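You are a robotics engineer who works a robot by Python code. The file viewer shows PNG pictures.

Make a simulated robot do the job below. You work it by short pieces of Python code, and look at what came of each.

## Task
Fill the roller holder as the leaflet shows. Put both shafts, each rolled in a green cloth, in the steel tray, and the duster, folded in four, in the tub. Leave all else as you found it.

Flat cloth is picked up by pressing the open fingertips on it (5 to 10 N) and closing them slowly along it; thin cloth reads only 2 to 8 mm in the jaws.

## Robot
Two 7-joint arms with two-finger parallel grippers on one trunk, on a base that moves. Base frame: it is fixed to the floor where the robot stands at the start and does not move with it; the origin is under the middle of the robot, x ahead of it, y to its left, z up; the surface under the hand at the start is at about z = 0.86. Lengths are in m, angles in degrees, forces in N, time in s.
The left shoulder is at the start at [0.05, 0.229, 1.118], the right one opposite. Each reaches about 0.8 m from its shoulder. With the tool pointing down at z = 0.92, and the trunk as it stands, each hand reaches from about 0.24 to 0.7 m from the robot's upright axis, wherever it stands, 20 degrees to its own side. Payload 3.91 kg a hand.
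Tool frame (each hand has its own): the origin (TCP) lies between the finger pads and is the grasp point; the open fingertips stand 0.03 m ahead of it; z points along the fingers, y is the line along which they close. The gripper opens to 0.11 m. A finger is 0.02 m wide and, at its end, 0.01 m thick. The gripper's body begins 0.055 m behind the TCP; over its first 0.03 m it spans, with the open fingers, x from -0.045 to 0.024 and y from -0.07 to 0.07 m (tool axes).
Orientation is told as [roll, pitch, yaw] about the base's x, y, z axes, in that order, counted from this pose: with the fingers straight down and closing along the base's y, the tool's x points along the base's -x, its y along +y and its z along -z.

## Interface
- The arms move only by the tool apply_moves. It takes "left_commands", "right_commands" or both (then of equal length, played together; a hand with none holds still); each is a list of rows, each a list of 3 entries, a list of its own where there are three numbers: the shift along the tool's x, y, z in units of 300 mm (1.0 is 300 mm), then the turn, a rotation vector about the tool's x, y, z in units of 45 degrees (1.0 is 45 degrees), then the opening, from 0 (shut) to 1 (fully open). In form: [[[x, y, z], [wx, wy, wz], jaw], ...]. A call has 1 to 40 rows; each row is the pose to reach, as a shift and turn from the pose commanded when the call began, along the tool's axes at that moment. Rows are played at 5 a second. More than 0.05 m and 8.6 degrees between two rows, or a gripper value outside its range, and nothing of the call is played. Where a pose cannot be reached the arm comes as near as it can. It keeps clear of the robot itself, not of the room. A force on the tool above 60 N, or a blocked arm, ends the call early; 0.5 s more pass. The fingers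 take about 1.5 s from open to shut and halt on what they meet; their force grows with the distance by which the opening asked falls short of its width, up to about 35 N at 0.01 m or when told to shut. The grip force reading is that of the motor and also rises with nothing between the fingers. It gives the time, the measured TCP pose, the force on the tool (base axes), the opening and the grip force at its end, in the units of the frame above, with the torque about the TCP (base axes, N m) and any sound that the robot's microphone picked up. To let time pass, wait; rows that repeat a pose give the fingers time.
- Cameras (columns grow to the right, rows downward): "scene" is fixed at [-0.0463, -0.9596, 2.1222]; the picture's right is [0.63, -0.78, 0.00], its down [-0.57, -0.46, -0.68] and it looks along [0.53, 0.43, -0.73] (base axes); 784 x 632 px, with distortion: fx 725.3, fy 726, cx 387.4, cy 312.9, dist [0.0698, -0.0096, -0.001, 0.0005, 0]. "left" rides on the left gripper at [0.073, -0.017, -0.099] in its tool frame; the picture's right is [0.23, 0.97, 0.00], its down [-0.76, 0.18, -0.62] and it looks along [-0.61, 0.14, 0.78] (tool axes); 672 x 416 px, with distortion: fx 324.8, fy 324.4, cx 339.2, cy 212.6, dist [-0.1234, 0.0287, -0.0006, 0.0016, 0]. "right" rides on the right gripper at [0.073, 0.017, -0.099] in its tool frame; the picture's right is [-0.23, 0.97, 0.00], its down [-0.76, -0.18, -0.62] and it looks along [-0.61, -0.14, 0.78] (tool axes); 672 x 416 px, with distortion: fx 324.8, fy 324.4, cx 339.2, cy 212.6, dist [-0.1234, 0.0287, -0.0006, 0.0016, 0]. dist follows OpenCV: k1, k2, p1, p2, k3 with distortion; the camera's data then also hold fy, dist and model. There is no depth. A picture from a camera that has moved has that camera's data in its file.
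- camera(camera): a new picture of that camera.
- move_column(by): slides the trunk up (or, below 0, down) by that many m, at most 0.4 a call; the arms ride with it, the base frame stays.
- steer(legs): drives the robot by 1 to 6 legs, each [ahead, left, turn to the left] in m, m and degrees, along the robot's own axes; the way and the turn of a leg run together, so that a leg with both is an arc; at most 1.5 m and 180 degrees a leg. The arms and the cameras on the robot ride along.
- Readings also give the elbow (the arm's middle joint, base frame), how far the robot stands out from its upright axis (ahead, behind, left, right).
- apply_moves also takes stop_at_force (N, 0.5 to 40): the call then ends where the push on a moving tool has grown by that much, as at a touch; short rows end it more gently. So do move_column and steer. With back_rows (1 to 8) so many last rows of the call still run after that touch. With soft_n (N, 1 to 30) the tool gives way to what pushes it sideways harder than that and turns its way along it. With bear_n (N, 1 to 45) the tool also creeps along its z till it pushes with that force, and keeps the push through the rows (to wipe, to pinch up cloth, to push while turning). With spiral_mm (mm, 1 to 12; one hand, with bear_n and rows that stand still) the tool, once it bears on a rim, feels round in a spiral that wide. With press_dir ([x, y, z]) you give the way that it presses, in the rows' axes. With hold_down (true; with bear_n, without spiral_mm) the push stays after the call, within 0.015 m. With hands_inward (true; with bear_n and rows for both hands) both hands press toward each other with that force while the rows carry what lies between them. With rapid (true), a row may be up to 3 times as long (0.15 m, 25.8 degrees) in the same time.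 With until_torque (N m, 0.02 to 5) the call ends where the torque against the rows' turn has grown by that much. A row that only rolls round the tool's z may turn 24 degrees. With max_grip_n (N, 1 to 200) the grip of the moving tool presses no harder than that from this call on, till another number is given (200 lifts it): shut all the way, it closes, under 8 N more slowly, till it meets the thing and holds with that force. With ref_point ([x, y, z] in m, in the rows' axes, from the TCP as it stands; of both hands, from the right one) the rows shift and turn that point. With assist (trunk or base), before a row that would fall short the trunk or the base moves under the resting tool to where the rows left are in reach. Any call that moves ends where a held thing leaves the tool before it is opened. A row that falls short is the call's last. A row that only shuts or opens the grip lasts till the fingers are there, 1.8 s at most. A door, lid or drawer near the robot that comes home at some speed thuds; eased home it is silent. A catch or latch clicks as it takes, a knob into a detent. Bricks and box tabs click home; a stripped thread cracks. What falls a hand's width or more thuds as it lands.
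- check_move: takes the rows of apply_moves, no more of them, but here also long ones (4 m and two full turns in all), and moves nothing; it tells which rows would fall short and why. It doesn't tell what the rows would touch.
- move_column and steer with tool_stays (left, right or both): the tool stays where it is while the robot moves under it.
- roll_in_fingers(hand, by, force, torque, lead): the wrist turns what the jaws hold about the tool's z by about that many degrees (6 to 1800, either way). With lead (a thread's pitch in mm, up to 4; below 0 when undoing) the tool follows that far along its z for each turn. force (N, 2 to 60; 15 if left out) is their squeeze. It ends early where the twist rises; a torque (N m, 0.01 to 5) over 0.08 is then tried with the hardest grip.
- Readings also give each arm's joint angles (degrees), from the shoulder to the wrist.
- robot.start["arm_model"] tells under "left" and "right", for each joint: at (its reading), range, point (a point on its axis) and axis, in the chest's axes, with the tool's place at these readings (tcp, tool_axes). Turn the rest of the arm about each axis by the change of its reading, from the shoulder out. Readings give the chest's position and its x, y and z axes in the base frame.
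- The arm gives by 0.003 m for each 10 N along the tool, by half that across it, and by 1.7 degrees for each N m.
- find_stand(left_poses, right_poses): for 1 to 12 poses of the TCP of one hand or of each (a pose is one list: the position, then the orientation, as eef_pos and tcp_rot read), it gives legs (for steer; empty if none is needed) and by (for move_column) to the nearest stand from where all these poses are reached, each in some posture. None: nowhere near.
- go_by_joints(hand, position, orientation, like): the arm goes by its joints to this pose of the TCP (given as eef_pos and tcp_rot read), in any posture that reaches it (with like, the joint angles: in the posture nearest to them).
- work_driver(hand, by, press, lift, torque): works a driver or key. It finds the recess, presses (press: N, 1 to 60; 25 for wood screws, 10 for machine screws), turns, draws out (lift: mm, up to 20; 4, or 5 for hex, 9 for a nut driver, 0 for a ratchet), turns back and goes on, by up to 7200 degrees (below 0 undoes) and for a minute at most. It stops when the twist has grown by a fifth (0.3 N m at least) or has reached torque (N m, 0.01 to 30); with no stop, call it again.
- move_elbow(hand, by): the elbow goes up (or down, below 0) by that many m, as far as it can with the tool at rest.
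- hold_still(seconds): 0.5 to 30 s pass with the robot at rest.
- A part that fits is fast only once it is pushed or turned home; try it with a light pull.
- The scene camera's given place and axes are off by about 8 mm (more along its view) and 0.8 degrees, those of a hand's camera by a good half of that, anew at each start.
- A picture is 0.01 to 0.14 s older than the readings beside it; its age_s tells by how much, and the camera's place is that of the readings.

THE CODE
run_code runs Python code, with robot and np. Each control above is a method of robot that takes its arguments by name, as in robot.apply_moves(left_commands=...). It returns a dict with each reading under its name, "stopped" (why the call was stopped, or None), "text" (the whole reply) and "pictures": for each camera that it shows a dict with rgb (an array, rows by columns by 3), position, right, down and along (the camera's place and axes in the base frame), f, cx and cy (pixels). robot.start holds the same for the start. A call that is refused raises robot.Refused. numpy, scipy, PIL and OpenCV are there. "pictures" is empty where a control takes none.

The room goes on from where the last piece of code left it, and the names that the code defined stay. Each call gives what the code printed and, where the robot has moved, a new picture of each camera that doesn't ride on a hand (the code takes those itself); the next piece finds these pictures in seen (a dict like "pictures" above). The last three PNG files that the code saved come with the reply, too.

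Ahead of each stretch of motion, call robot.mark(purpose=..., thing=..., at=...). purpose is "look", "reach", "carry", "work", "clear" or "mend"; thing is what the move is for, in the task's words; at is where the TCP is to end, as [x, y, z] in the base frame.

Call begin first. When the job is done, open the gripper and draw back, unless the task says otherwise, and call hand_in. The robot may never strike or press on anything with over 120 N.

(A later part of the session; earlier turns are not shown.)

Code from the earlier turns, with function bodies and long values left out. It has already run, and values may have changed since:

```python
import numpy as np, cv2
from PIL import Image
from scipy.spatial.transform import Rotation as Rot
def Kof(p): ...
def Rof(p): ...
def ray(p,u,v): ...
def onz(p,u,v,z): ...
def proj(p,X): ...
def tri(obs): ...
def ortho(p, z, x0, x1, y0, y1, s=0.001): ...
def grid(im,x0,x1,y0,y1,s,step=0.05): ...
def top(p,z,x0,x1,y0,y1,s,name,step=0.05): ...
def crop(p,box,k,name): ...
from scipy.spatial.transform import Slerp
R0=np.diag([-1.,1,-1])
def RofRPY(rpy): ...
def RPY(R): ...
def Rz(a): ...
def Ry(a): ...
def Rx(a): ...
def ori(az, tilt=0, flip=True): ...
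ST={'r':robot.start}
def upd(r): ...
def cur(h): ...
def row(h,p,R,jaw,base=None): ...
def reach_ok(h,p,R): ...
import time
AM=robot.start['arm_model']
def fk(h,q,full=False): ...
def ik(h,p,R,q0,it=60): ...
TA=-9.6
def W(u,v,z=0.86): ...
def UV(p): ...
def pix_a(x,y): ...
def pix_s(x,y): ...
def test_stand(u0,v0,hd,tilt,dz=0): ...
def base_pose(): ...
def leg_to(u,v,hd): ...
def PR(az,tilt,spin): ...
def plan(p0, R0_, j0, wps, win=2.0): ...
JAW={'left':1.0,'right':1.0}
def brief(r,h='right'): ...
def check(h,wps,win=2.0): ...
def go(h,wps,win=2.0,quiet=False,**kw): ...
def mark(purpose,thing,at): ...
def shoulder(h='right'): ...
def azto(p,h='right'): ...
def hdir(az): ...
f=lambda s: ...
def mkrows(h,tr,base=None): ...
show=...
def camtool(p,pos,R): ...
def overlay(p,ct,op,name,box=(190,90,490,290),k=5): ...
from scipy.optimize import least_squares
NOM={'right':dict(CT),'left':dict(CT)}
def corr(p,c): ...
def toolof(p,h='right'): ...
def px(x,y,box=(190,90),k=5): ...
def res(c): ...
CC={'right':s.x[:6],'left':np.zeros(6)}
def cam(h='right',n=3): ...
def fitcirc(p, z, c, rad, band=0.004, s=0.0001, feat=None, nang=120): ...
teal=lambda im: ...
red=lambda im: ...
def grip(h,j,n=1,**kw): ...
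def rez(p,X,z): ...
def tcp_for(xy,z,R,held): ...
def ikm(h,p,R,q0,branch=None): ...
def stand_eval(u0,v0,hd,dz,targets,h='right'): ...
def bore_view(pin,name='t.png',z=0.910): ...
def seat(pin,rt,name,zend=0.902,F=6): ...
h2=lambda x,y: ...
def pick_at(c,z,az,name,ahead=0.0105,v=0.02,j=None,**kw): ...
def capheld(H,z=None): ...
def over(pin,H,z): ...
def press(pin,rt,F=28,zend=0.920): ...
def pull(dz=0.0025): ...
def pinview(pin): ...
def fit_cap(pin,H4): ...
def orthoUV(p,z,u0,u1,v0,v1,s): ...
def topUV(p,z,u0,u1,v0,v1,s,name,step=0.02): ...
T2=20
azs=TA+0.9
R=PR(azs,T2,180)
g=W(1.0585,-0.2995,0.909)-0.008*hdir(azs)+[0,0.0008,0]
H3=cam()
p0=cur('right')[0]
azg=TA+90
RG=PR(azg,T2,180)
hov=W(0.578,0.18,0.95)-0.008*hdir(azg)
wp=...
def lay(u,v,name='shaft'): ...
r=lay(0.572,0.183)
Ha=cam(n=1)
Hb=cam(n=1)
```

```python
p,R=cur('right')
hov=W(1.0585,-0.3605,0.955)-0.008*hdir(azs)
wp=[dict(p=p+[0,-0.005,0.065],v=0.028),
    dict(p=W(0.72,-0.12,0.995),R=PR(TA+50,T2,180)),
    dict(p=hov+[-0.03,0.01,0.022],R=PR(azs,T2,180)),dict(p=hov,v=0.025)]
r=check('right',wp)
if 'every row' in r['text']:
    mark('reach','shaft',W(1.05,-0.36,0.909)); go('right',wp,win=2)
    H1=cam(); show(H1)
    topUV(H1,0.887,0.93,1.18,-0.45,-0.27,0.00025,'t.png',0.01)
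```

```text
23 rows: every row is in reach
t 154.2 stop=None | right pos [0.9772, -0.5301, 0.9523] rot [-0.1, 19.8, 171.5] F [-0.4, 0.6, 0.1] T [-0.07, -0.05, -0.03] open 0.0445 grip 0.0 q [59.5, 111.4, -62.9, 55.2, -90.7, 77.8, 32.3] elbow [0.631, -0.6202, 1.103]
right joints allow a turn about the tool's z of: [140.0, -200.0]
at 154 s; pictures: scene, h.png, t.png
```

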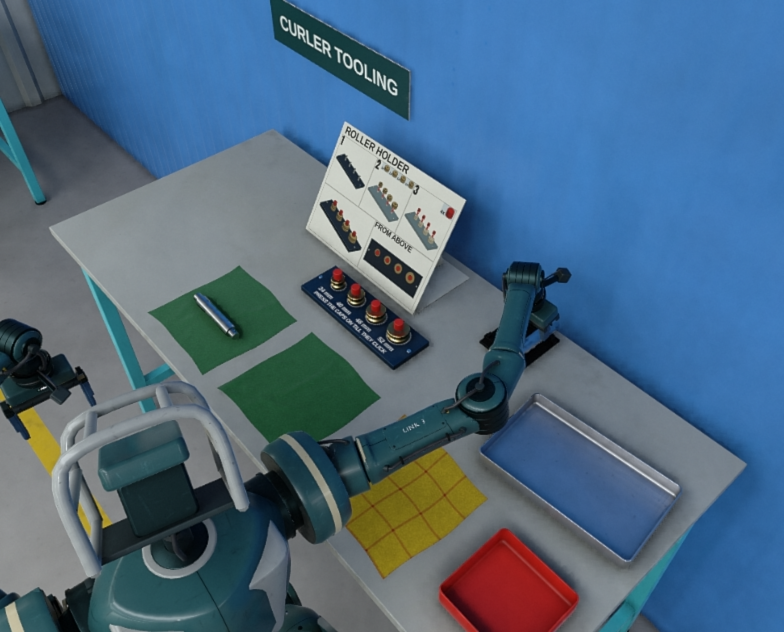

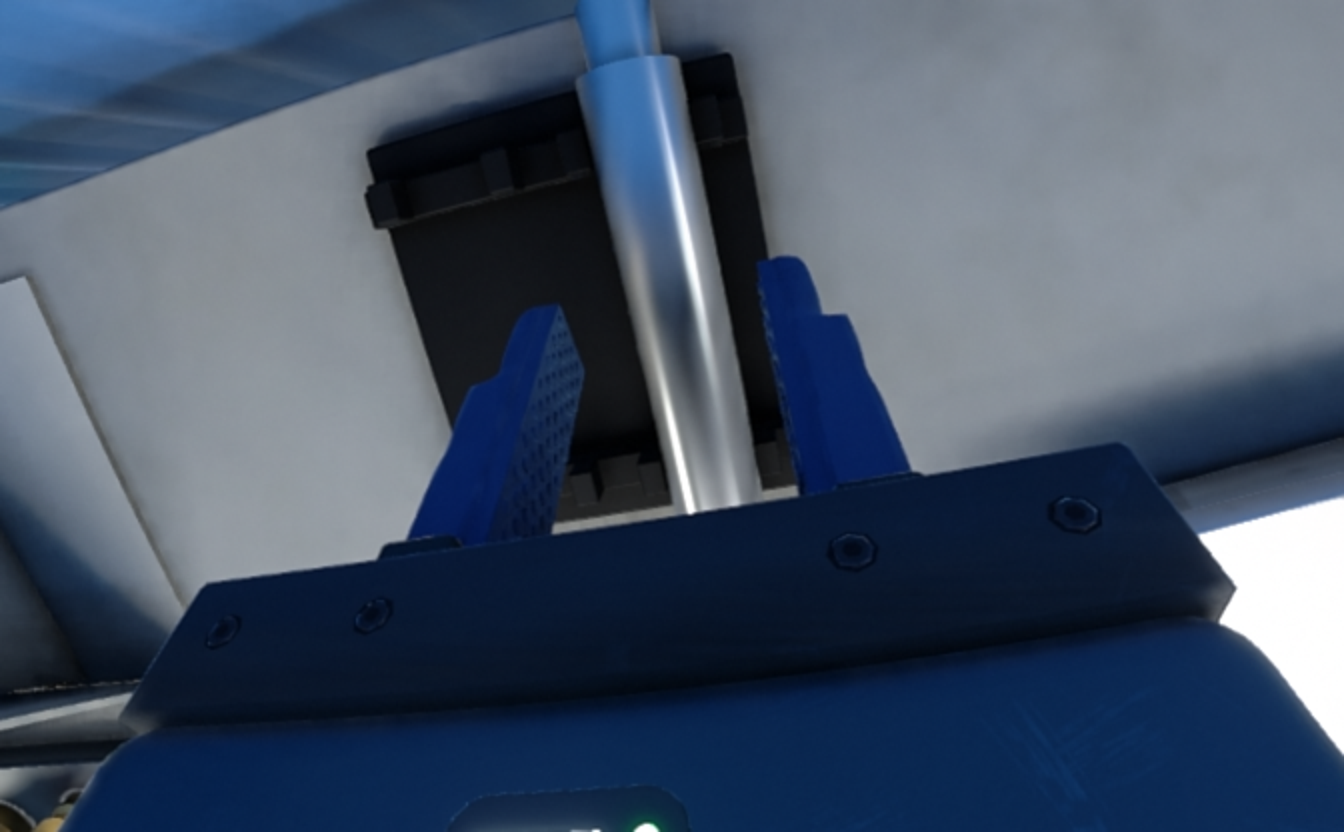

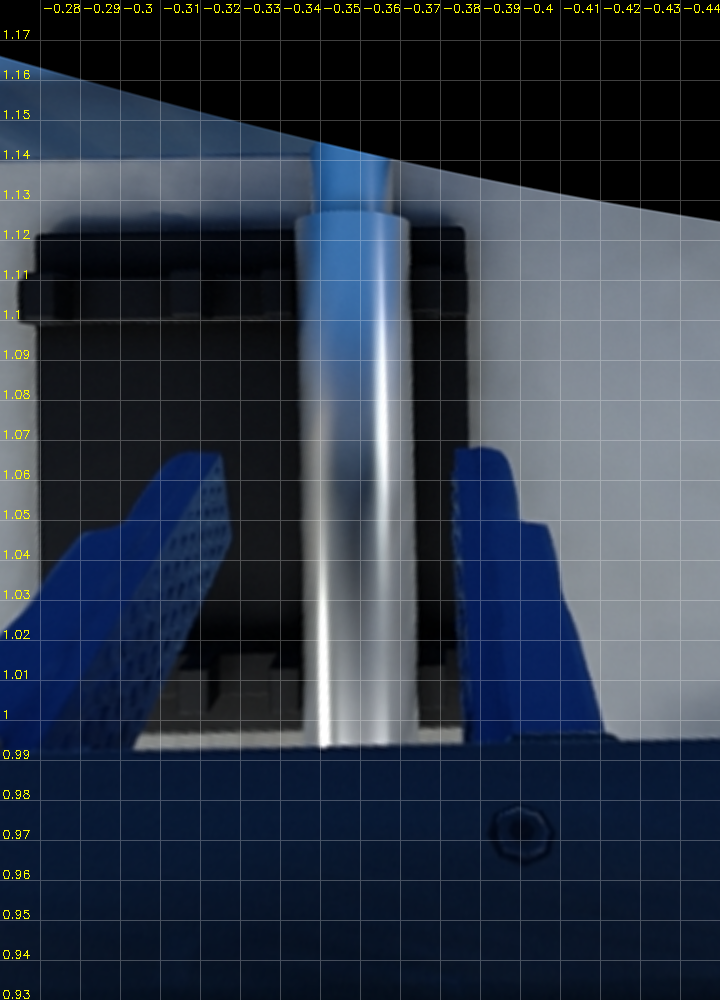

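```python
R=PR(azs,T2,180)
g=W(1.0585,-0.3593,0.909)-0.008*hdir(azs)+[0,0.0008,0]
mark('reach','shaft',g)
go('right',[dict(p=g+[0,0,0.022],R=R,v=0.02),dict(p=g,v=0.012)],quiet=True)
r=grip('right',0)
p0=cur('right')[0]
hov=W(0.573,-0.117,0.945)-0.008*hdir(azg)
wp=[dict(p=p0+[0,0,0.035],v=0.018),dict(p=p0+[-0.03,0.005,0.08],v=0.03),
    dict(p=W(0.72,-0.22,0.995),R=PR(TA+45,T2,180)),
    dict(p=hov+[0.01,-0.01,0.02],R=PR(TA+86,T2,180)),dict(p=hov,R=RG,v=0.025)]
r=check('right',wp)
if 'every row' in r['text'] and 0.024<ST['r']['right_opening']<0.031:
    mark('carry','shaft',hov); go('right',wp,win=3)
    H4=cam(); show(H4)
    topUV(H4,0.86,0.42,0.78,-0.3,0.06,0.0004,'t.png',0.02)
```

```text
t 156.2 stop=None | right pos [0.9764, -0.5293, 0.9092] rot [-0.1, 19.9, 171.1] F [-0.2, -0.3, 0.6] T [-0.09, -0.05, 0.01] open 0.0275 grip 35.2 q [64.3, 111.3, -73.6, 58.0, -89.5, 71.7, 35.1] elbow [0.6311, -0.6249, 1.093]
left_mean force: [-0.35, -0.14, -0.37]
right_mean force: [-0.18, 0.19, 0.47]
right joints allow a turn about the tool's z of: [130.0, -200.0]
20 rows: every row is in reach
t 161.0 stop=None | right pos [0.5434, -0.2185, 0.9434] rot [0.1, 19.9, -99.7] F [-0.7, -0.5, -6.8] T [0.01, -0.08, -0.02] open 0.0274 grip 34.5 q [59.6, 93.7, -42.5, 135.9, -89.1, 85.2, 39.6] elbow [0.665, -0.546, 1.063]
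right joints allow a turn about the tool's z of: [130.0, -210.0]
at 161 s; pictures: scene, h.png, t.png
```

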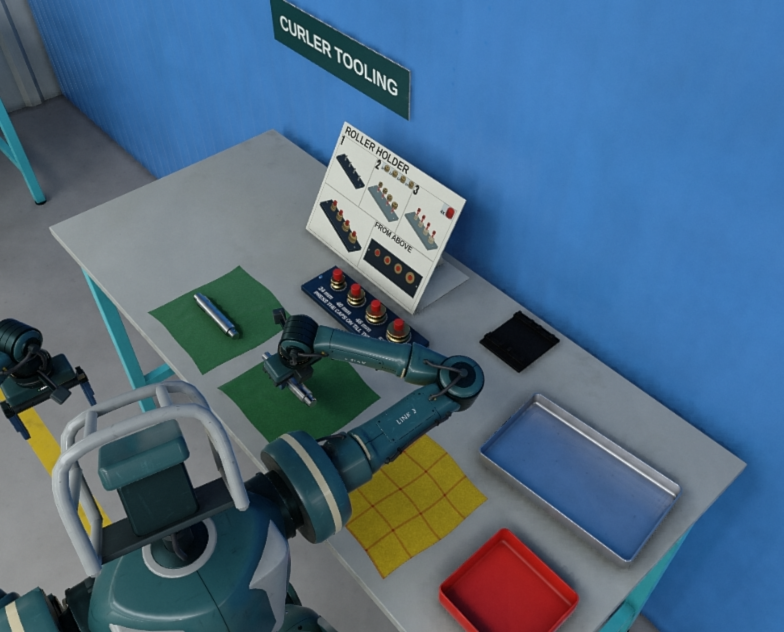

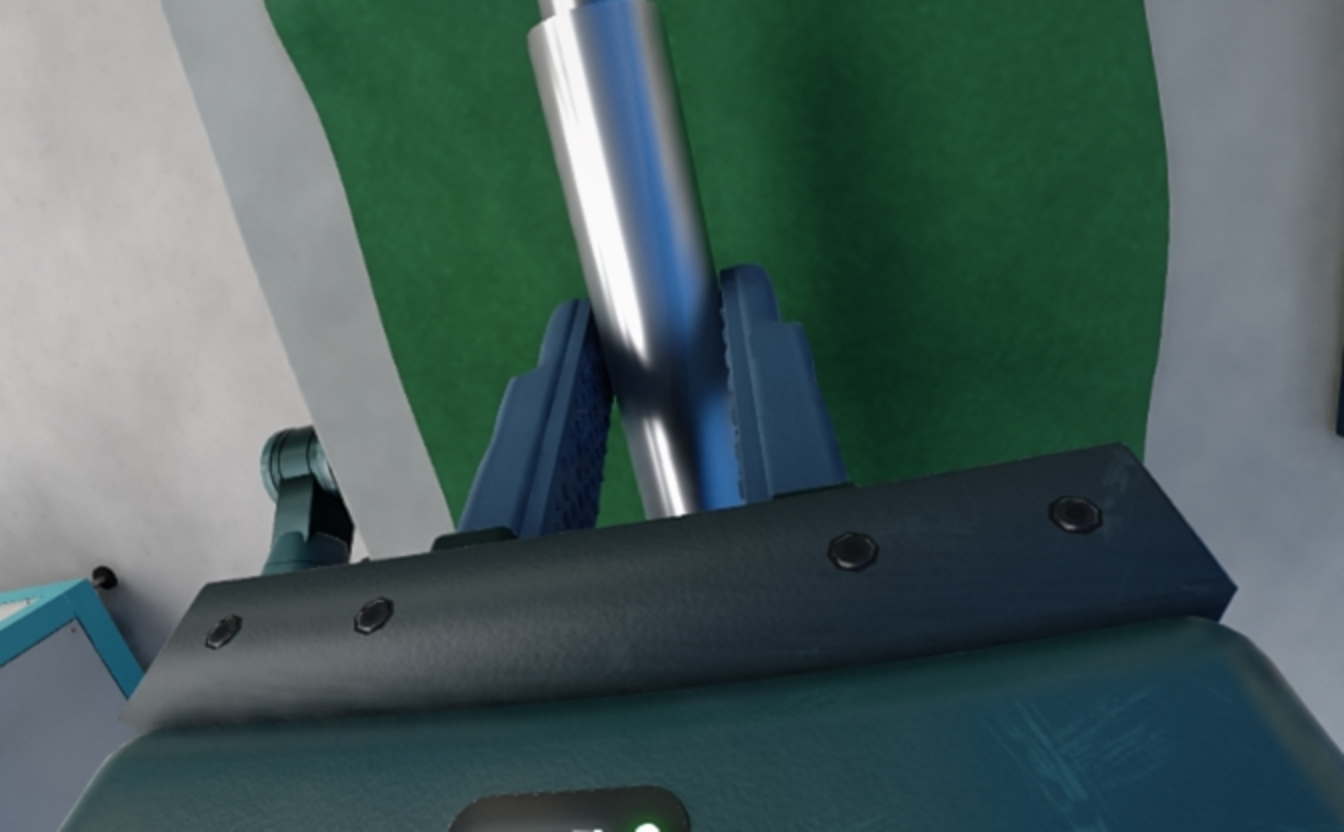

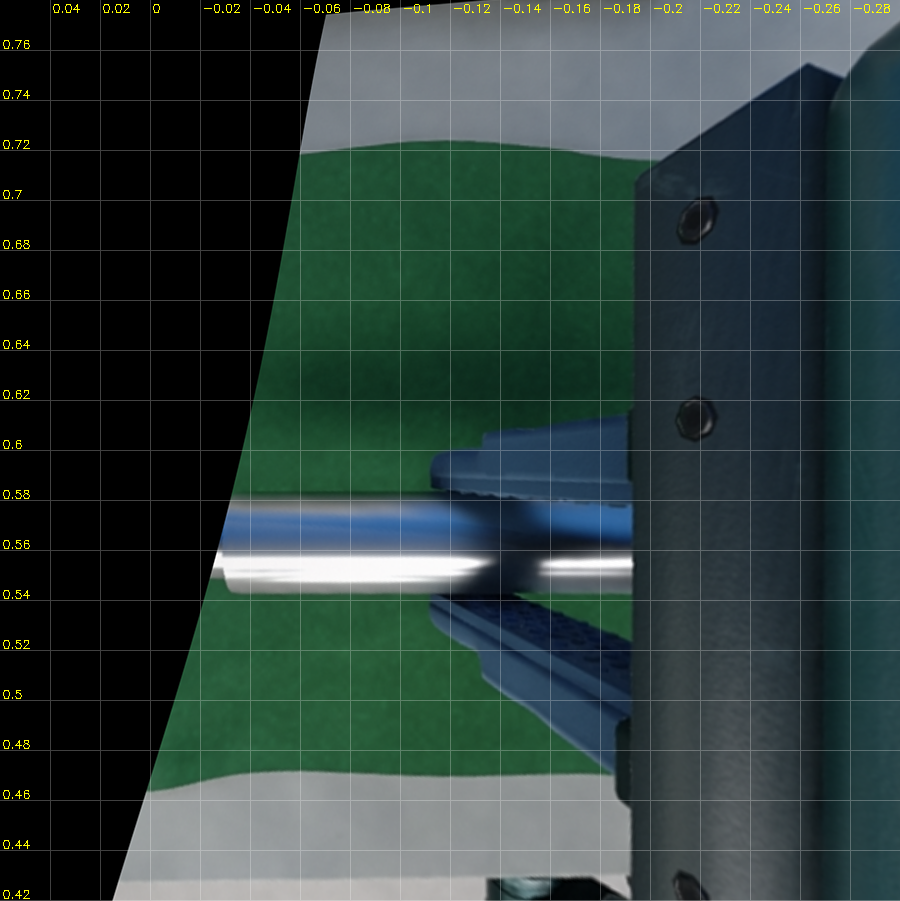

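```python
r=lay(0.577,-0.121)
if r['stopped']:
    p,R=cur('right')
    mark('clear','shaft',p+[0,0,0.09]); grip('right',0.044/0.11)
    Ha=cam(n=1); time.sleep(0.4); Hb=cam(n=1); dd=np.abs(Ha['rgb'].astype(float)-Hb['rgb']).mean(); print(dd)
    topUV(Hb,0.874,0.50,0.64,-0.2,0.0,0.00025,'t.png',0.01)
    go('right',[dict(p=p+[0,0,0.04],v=0.025),dict(p=p+[0,0.01,0.075],R=PR(azg,12,180),v=0.03)])
    r=upd(robot.move_column(by=0.07)); brief(r,['left','right'])
    S1=cam('scene',4); topUV(S1,0.86,0.4,0.8,-0.32,0.36,0.0006,'a.png',0.05)
```

```text
t 164.7 stop=stopped in row 7 (right hand): the force on the tool changed by as much as was asked; the commanded pose now lies on the row's line, as far along as the tool got | right pos [0.5472, -0.2235, 0.8939] rot [0.0, 20.0, -99.3] F [-0.5, -0.3, -5.3] T [0.06, -0.08, -0.01] open 0.0274 grip 34.8 q [53.8, 98.0, -49.8, 138.0, -96.2, 73.5, 39.1] elbow [0.6601, -0.5622, 1.074]
right joints allow a turn about the tool's z of: [130.0, -210.0]
stopped in row 7 (right hand): the force on the tool changed by as much as was asked; the commanded pose now lies on the row's line, as far along as the tool got
t 165.3 stop=None | right pos [0.5474, -0.2232, 0.894] rot [0.0, 20.1, -99.3] F [-0.8, -0.2, 0.1] T [0.02, -0.09, -0.03] open 0.0445 grip 0.1 q [53.7, 98.0, -49.8, 138.0, -96.2, 73.4, 39.1] elbow [0.6601, -0.5622, 1.074]
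left_mean force: [-0.12, -0.34, 0.02]
right_mean force: [-0.65, -0.29, -1.9]
right joints allow a turn about the tool's z of: [130.0, -210.0]
3.9741586538461537
t 167.3 stop=None | right pos [0.5466, -0.2138, 0.9677] rot [0.1, 11.9, -99.5] F [-0.5, 0.0, 0.1] T [0.0, -0.08, -0.01] open 0.0445 grip 0.1 q [62.3, 82.8, -37.1, 128.1, -84.7, 103.0, 39.8] elbow [0.673, -0.4961, 1.0379]
right joints allow a turn about the tool's z of: [130.0, -210.0]
t 168.7 stop=None | left pos [0.1792, 0.0109, 1.0837] rot [0.4, -0.1, 76.3] F [-0.2, 0.1, 0.5] T [0.0, -0.04, 0.01] open 0.11 grip 0.2 q [111.5, 20.4, -91.8, 82.5, -71.0, 98.5, -116.9] elbow [-0.1039, -0.0762, 1.224]
right pos [0.5468, -0.2131, 1.0371] rot [0.2, 11.9, -99.5] F [-0.4, -0.2, -0.1] T [0.04, -0.06, -0.01] open 0.0445 grip 0.1 q [64.5, 83.0, -39.4, 128.0, -84.5, 102.7, 39.7] elbow [0.6731, -0.4961, 1.1081]
at 169 s; pictures: scene, t.png, a.png
```

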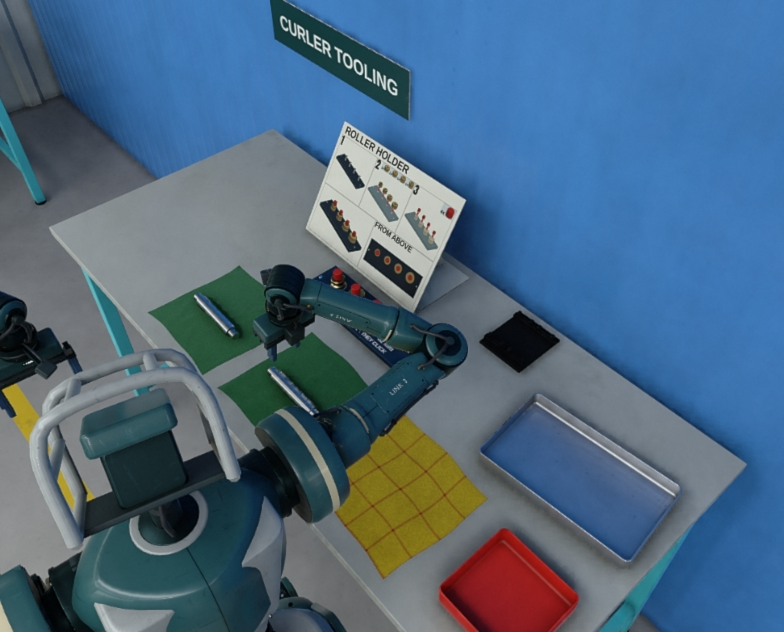

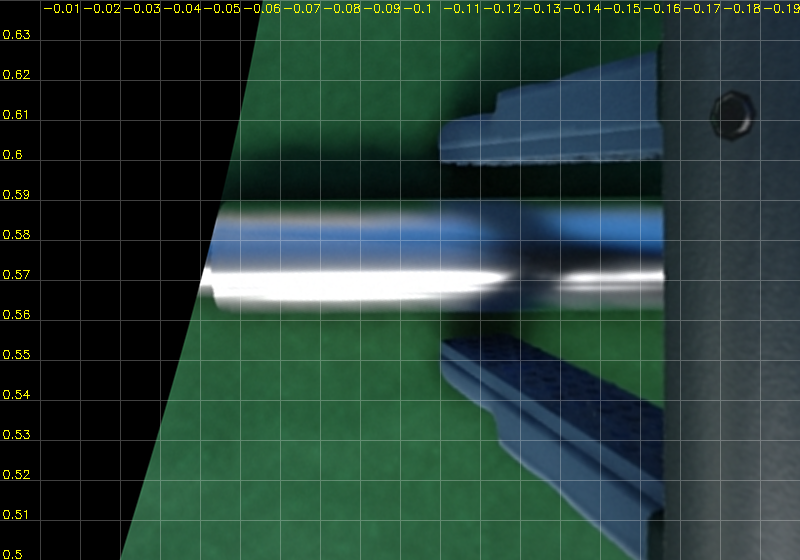

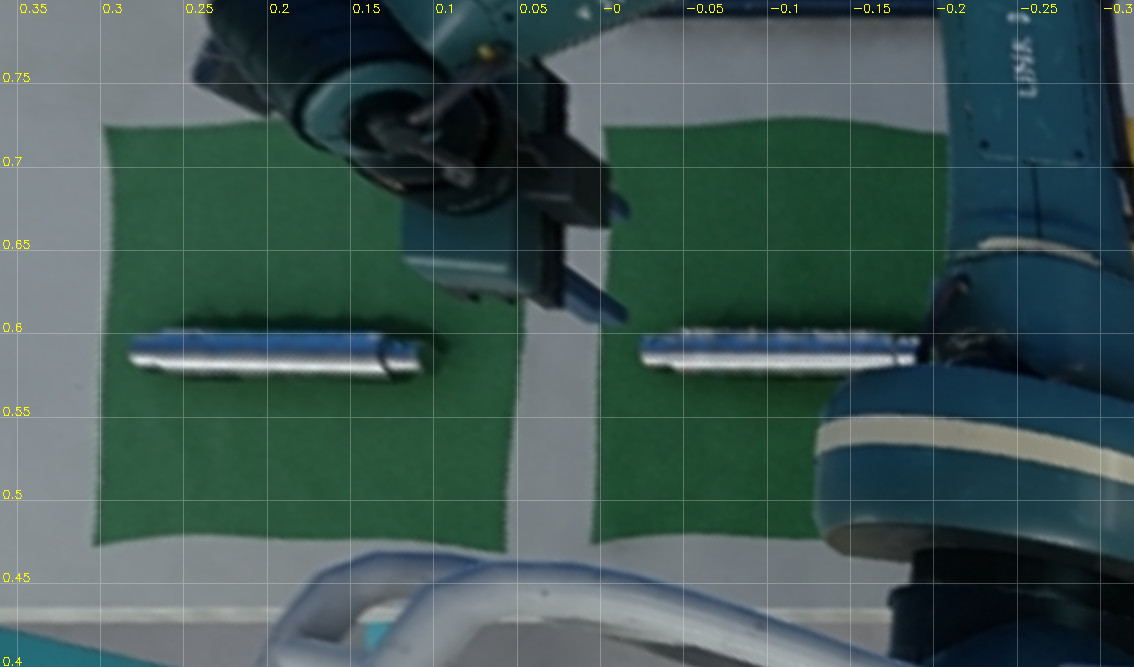

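```python
def ev(u0,v0,hd,dz,h,p,R,q0):
    Rb=Rz(TA+hd);cb=W(u0,v0,1.1185+dz)
    q,e,m=ikm(h,Rb.T@(p-cb),Rb.T@R,q0); el=UV(cb+Rb@fk(h,q,True)[2][3]); print(h,UV(p).round(3),q.round(),'err %.1f margin %.0f'%(e,m),el.round(2)); return q
RL=Rz(TA-90)@R0; RR=Rz(TA+90)@R0
for u0 in (0.08,):
    for u in (0.49,0.62):
        ev(u0,0.183,0,0,'left',W(u,0.253,0.89),RL,[100,35,-90,90,-70,90,140])
        ev(u0,0.183,0,0,'right',W(u,0.113,0.89),RR,[100,35,-90,90,-70,90,120])
    for u in (0.56,0.75):
        ev(u0,0.183,0,0,'right',W(u,0.183,0.90),PR(TA,68,180),[80,35,-70,90,-120,50,60])
        ev(u0,0.183,0,0,'left',W(u,0.183,0.90),PR(TA,68,180),[80,35,-70,90,-120,50,60])
print(AM['left']['axis'],AM['right']['axis'])
```

```text
left [0.49  0.253 0.89 ] [  75.   28.  -79.  107. -102.   97.  167.] err 0.0 margin 5 [0.4  0.54 1.05]
right [0.49  0.113 0.89 ] [ 111.   21. -122.  107.  -76.   62.  167.] err 0.0 margin 5 [ 0.41 -0.14  1.21]
left [0.62  0.253 0.89 ] [  94.   17. -104.   72.  -83.   79.  144.] err 0.0 margin 28 [0.43 0.48 1.13]
right [0.62  0.113 0.89 ] [  94.   17. -104.   72.  -82.   79.  144.] err 0.0 margin 28 [ 0.43 -0.12  1.13]
right [0.56  0.183 0.9  ] [ 106.   -2. -134.  112. -152.   86.  139.] err 0.0 margin 12 [ 0.43 -0.02  1.19]
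left [0.56  0.183 0.9  ] [ 106.   -2. -134.  113. -152.   86.  139.] err 0.0 margin 12 [0.43 0.39 1.19]
right [0.75  0.183 0.9  ] [  95.   -0. -130.   71. -154.   55.  118.] err 0.0 margin 10 [ 0.44 -0.03  1.14]
left [0.75  0.183 0.9  ] [  95.   -0. -130.   71. -154.   55.  118.] err 0.0 margin 10 [0.44 0.4  1.14]
[[0.0, -1.0, 0.0], [-0.3652, 0.0, 0.9309], [-0.872, -0.3502, -0.342], [0.3543, 0.0306, -0.9346], [-0.4457, 0.8842, -0.14], [0.8926, 0.4508, 0.0056], [-0.0028, -0.0068, 1.0]] [[0.0, -1.0, 0.0], [-0.9196, 0.0, 0.3929], [0.2641, -0.7405, 0.618], [-0.1781, 0.5923, 0.7858], [0.7465, 0.6016, -0.2842], [-0.6256, 0.7801, 0.0078], [-0.0031, 0.0076, -1.0]]
at 169 s; pictures: none, as the robot has not moved
```

```python
lg=leg_to(0.035,0.183,0); print(lg)
mark('reach','green cloth',W(0.40,-0.18,1.04))
r=upd(robot.steer(legs=[lg])); brief(r,['left','right'])
c,h=base_pose();print(UV(c),h-TA)
HL=cam('left'); show(HL)
CTL=NOM['left']; overlay(HL,CTL,0.11,'b.png',box=(180,90,490,290))
```

```text
[0.33058297094454664, 0.629640748708532, -85.92643597335096]
t 174.9 stop=None | left pos [0.5408, 0.1585, 1.0842] rot [0.4, -0.1, -9.7] F [0.0, 0.2, -0.1] T [-0.04, -0.01, -0.01] open 0.11 grip 0.0 q [111.6, 20.4, -91.8, 82.5, -70.9, 98.5, -116.9] elbow [0.435, 0.435, 1.2252]
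right pos [0.3426, -0.2236, 1.038] rot [0.2, 11.9, 174.5] F [-0.4, 0.4, 0.0] T [-0.05, -0.07, 0.0] open 0.0445 grip 0.0 q [64.5, 83.0, -39.3, 128.0, -84.5, 102.8, 39.7] elbow [0.069, -0.369, 1.108]
cut short: leg 1
[0.02875722 0.18316078 1.116     ] -0.08933758994004748
[[194, 158], [191, 359]]
[[1395, 409], [1308, 575]]
at 175 s; pictures: scene, h.png, b.png
```

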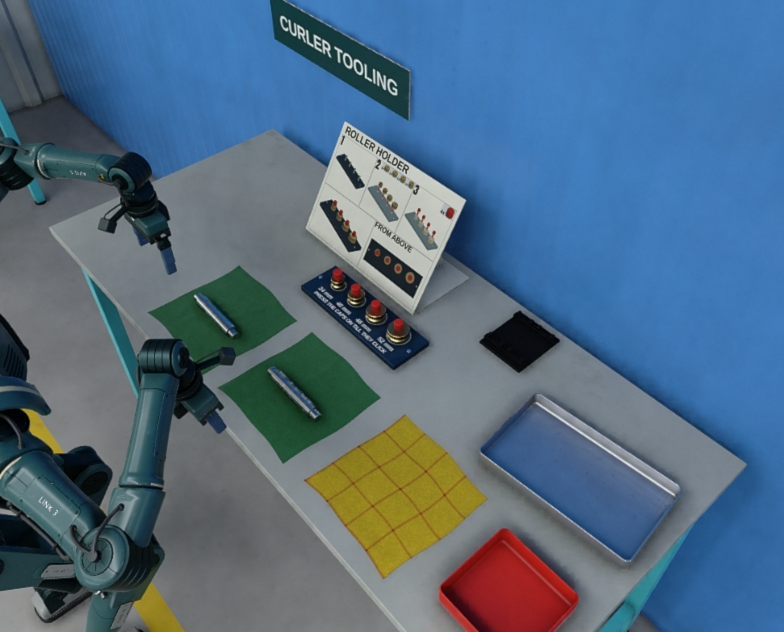

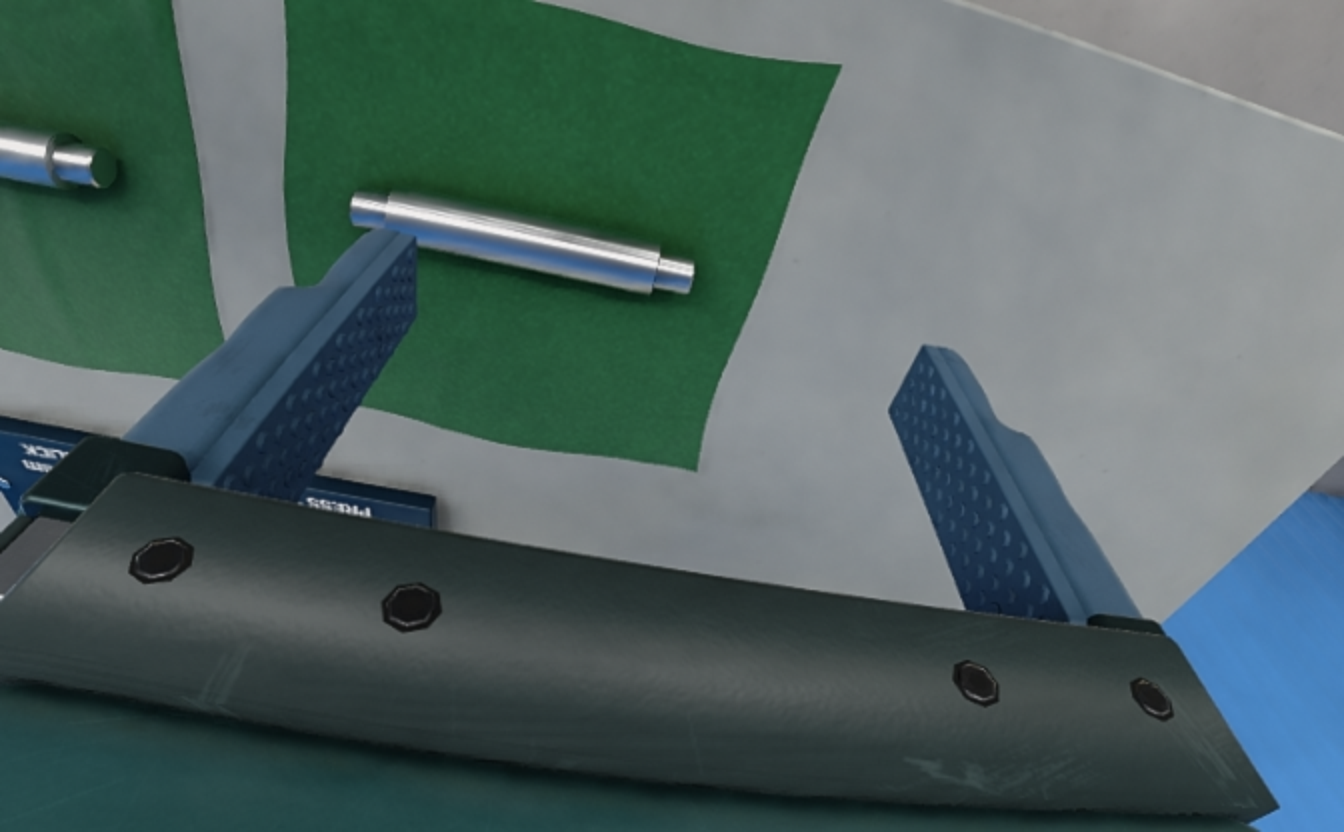

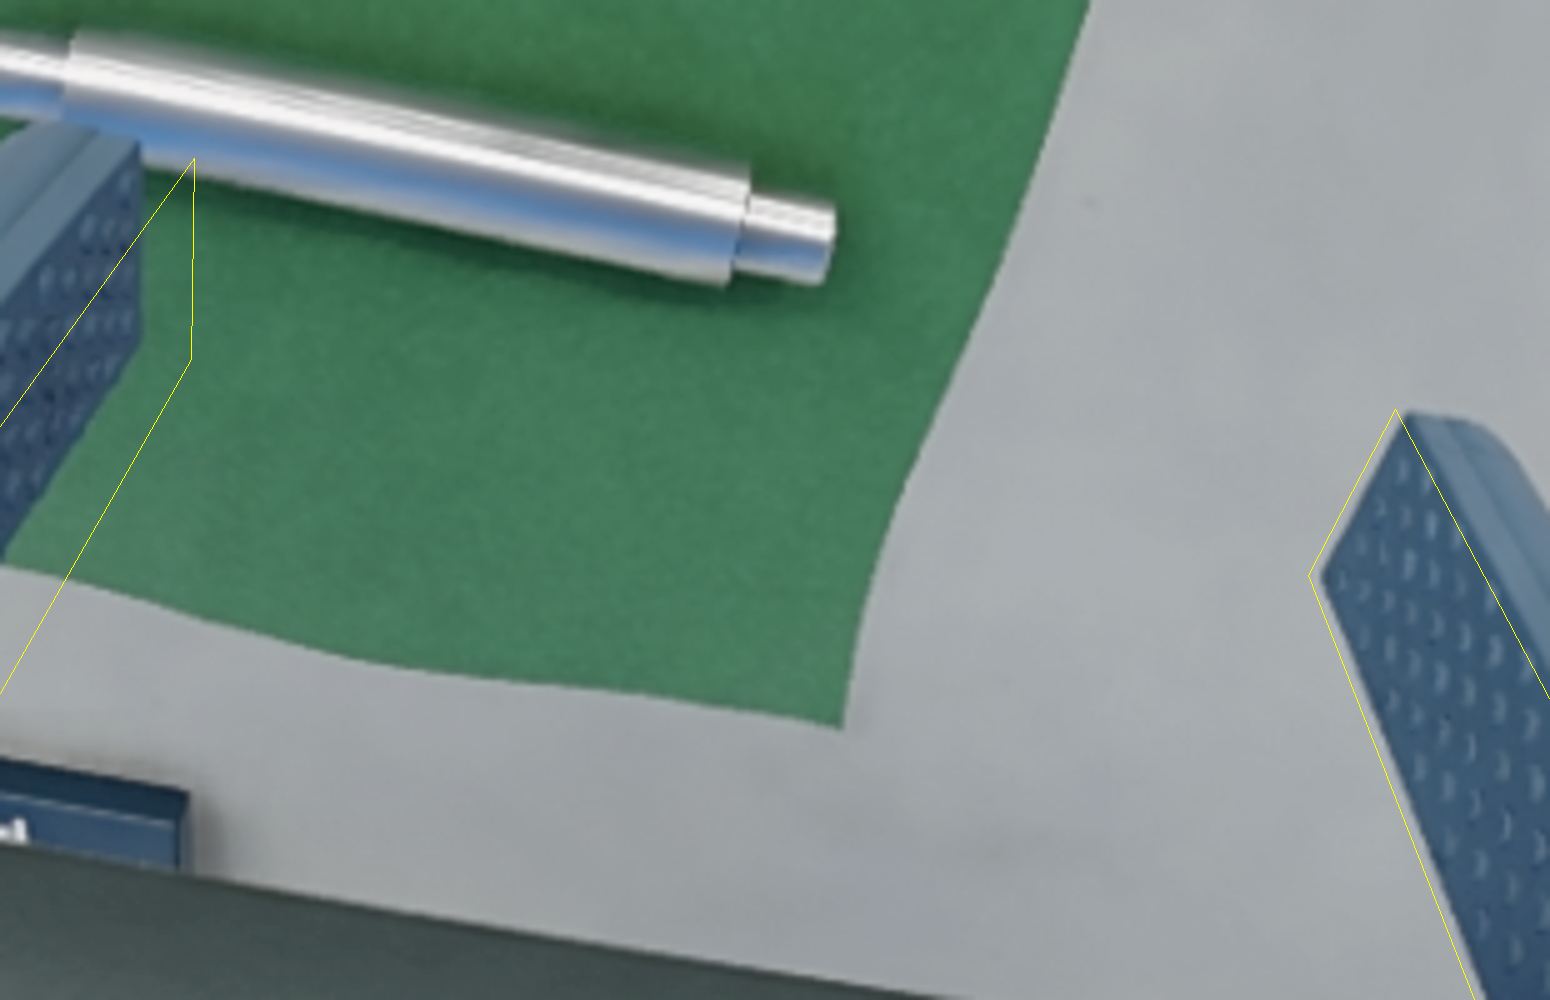

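```python
print(r['text'])
bx=(180,90)
obsL=[((1,-1,0.11),px(139,141,bx)),((-1,-1,0.11),px(143,340,bx)),((1,1,0.11),px(1408,413,bx)),((-1,1,0.11),px(1321,577,bx))]
def resL(c):
    q=corr(NOM['left'],c); r=[]
    for (a,s,op),uv in obsL: r+=list((proj(q,[a*0.0093,s*(op/2+0.001),0.03])[0]-uv)/0.5)
    return np.r_[r,c[:3]/0.003,c[3:6]/np.radians(0.3)]
s=least_squares(resL,np.zeros(6)); print(s.x[:3]*1000,np.degrees(s.x[3:6]),np.round(s.fun[:8]*0.5,1)); CC['left']=s.x
HL=cam('left'); topUV(HL,0.86,0.42,0.78,0.0,0.36,0.0004,'t.png',0.02)
def plan2(wl,wr,win=2.0):
    tl=plan(*cur('left'),JAW['left'],wl,win); tr=plan(*cur('right'),JAW['right'],wr,win)
    n=max(len(tl),len(tr))
    def rs(t,h):
        if len(t)==n: return t
        p0,R0_=cur(h); t=[(p0,R0_,JAW[h])]+t; x=np.arange(len(t)); xi=np.linspace(0,len(t)-1,n+1)[1:]
        P_=np.array([a[0] for a in t]); S=Slerp(x,Rot.from_matrix([a[1] for a in t]))(xi).as_matrix()
        return [(np.array([np.interp(a,x,P_[:,k]) for k in range(3)]),S[i],np.interp(a,x,[b[2] for b in t])) for i,a in enumerate(xi)]
    return rs(tl,'left'),rs(tr,'right')
def check2(wl,wr,win=2.0):
    tl,tr=plan2(wl,wr,win); r=robot.check_move(left_commands=mkrows('left',tl),right_commands=mkrows('right',tr)); print(len(tl),'rows',r['text']); return r
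def go2(wl,wr,win=2.0,quiet=False,**kw):
    tl,tr=plan2(wl,wr,win); assert len(tl)<=40
    r=upd(robot.apply_moves(left_commands=mkrows('left',tl),right_commands=mkrows('right',tr),**kw))
    JAW['left']=float(tl[-1][2]);JAW['right']=float(tr[-1][2])
    if not quiet: brief(r,['left','right'])
    return r
def via(h,Rb,sign):
    # turn about the vertical in the given sense
    Ra=cur(h)[1]; ya=RPY(Ra)[2]; yb=RPY(Rb)[2]; d=(yb-ya)%360 if sign>0 else -((ya-yb)%360)
    A=Rz(-ya)@Ra; B=Rz(-yb)@Rb; rv=Rot.from_matrix(B@A.T).as_rotvec()
    return lambda s: Rz(ya+d*s)@Rot.from_rotvec(rv*s).as_matrix()@A
VC=0.183; UE=0.466; OP=0.04
uc=UE+0.008+OP/2
wl=[dict(p=W(uc+0.01,VC+0.08,0.96),Rf=via('left',RL,+1),j=OP/0.11),dict(p=W(uc,VC+0.07,0.915),v=0.02)]
wr=[dict(p=W(uc+0.01,VC-0.08,0.96),Rf=via('right',RR,-1),j=OP/0.11),dict(p=W(uc,VC-0.07,0.915),v=0.02)]
r=check2(wl,wr)
```

```text
t: 174.9
left_eef_pos: [0.5408, 0.1585, 1.0842]
left_tcp_rot: [0.4, -0.1, -9.7]
left_contact_force: [0.0, 0.2, -0.1]
left_ft_torque: [-0.04, -0.01, -0.01]
left_opening: 0.11
left_gripper_force: 0.0
left_joint angles: [111.6, 20.4, -91.8, 82.5, -70.9, 98.5, -116.9]
left_elbow: [0.435, 0.435, 1.2252]
right_eef_pos: [0.3426, -0.2236, 1.038]
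right_tcp_rot: [0.2, 11.9, 174.5]
right_contact_force: [-0.4, 0.4, 0.0]
right_ft_torque: [-0.05, -0.07, 0.0]
right_opening: 0.0445
right_gripper_force: 0.0
right_joint angles: [64.5, 83.0, -39.3, 128.0, -84.5, 102.8, 39.7]
right_elbow: [0.069, -0.369, 1.108]
trunk travel left (down, up): [-0.336, 0.167]
robot x, y, heading: [0.0571, 0.1784, -9.9]
stands out: [0.52, 0.3, 0.38, 0.6]
chest position: [0.0589, 0.1758, 1.116]
chest axes: [[0.9857, -0.1683, -0.0002], [0.1683, 0.9857, 0.0001], [0.0002, -0.0002, 1.0]]
cut short: leg 1
[1.45960627 0.05933661 5.65696951] [ 0.08001861  0.05355059 -0.27753038] [ 0.4  0.5 -0.5 -0.3 -0.1  0.3  0.3 -0.6]
39 rows every row is in reach
at 175 s; pictures: scene, t.png
```

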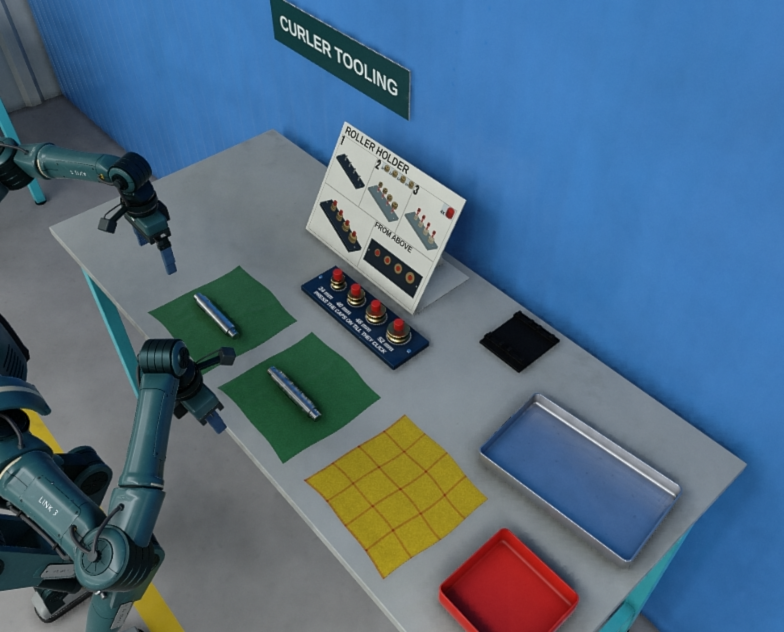

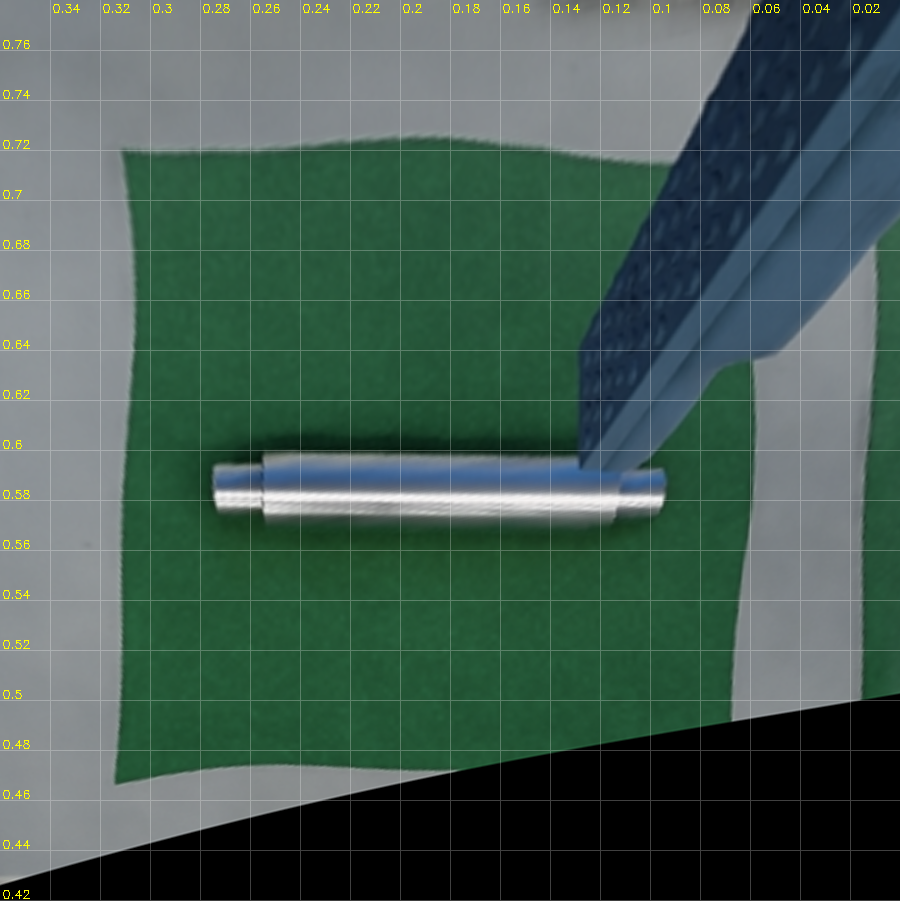

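```python
mark('reach','green cloth',W(uc,VC,0.89))
r=go2(wl,wr)
HL=cam('left');HR=cam('right')
def both(HL,HR,name='h.png'): Image.fromarray(np.vstack([np.array(Image.fromarray(H['rgb']).resize((1176,728),Image.BICUBIC)) for H in(HL,HR)])).save(name)
both(HL,HR)
topUV(HL,0.86,0.42,0.62,0.1,0.34,0.0003,'a.png',0.01);topUV(HR,0.86,0.42,0.62,0.03,0.27,0.0003,'b.png',0.01)
print(UV(HL['tool'][0]),UV(HR['tool'][0]))
```

```text
t 183.1 stop=None | left pos [0.5291, 0.1672, 0.9152] rot [0.2, -0.1, -99.7] F [-0.2, 0.0, 0.0] T [0.0, -0.04, 0.0] open 0.041 grip 0.1 q [119.7, 13.7, -132.0, 94.4, -58.8, 57.9, 150.5] elbow [0.424, 0.4059, 1.2549]
right pos [0.5067, 0.0291, 0.9148] rot [0.0, 0.0, 80.5] F [0.0, 0.3, 0.0] T [-0.05, -0.01, 0.01] open 0.0414 grip 0.0 q [84.3, 24.9, -84.6, 93.8, -94.9, 93.3, 158.4] elbow [0.335, -0.2171, 1.089]
left joints allow a turn about the tool's z of: [330.0, -30.0]
right joints allow a turn about the tool's z of: [10.0, -330.0]
[0.49453177 0.25308564 0.91396984] [0.49493257 0.11252452 0.91512671]
at 183 s; pictures: scene, h.png, a.png, b.png
```

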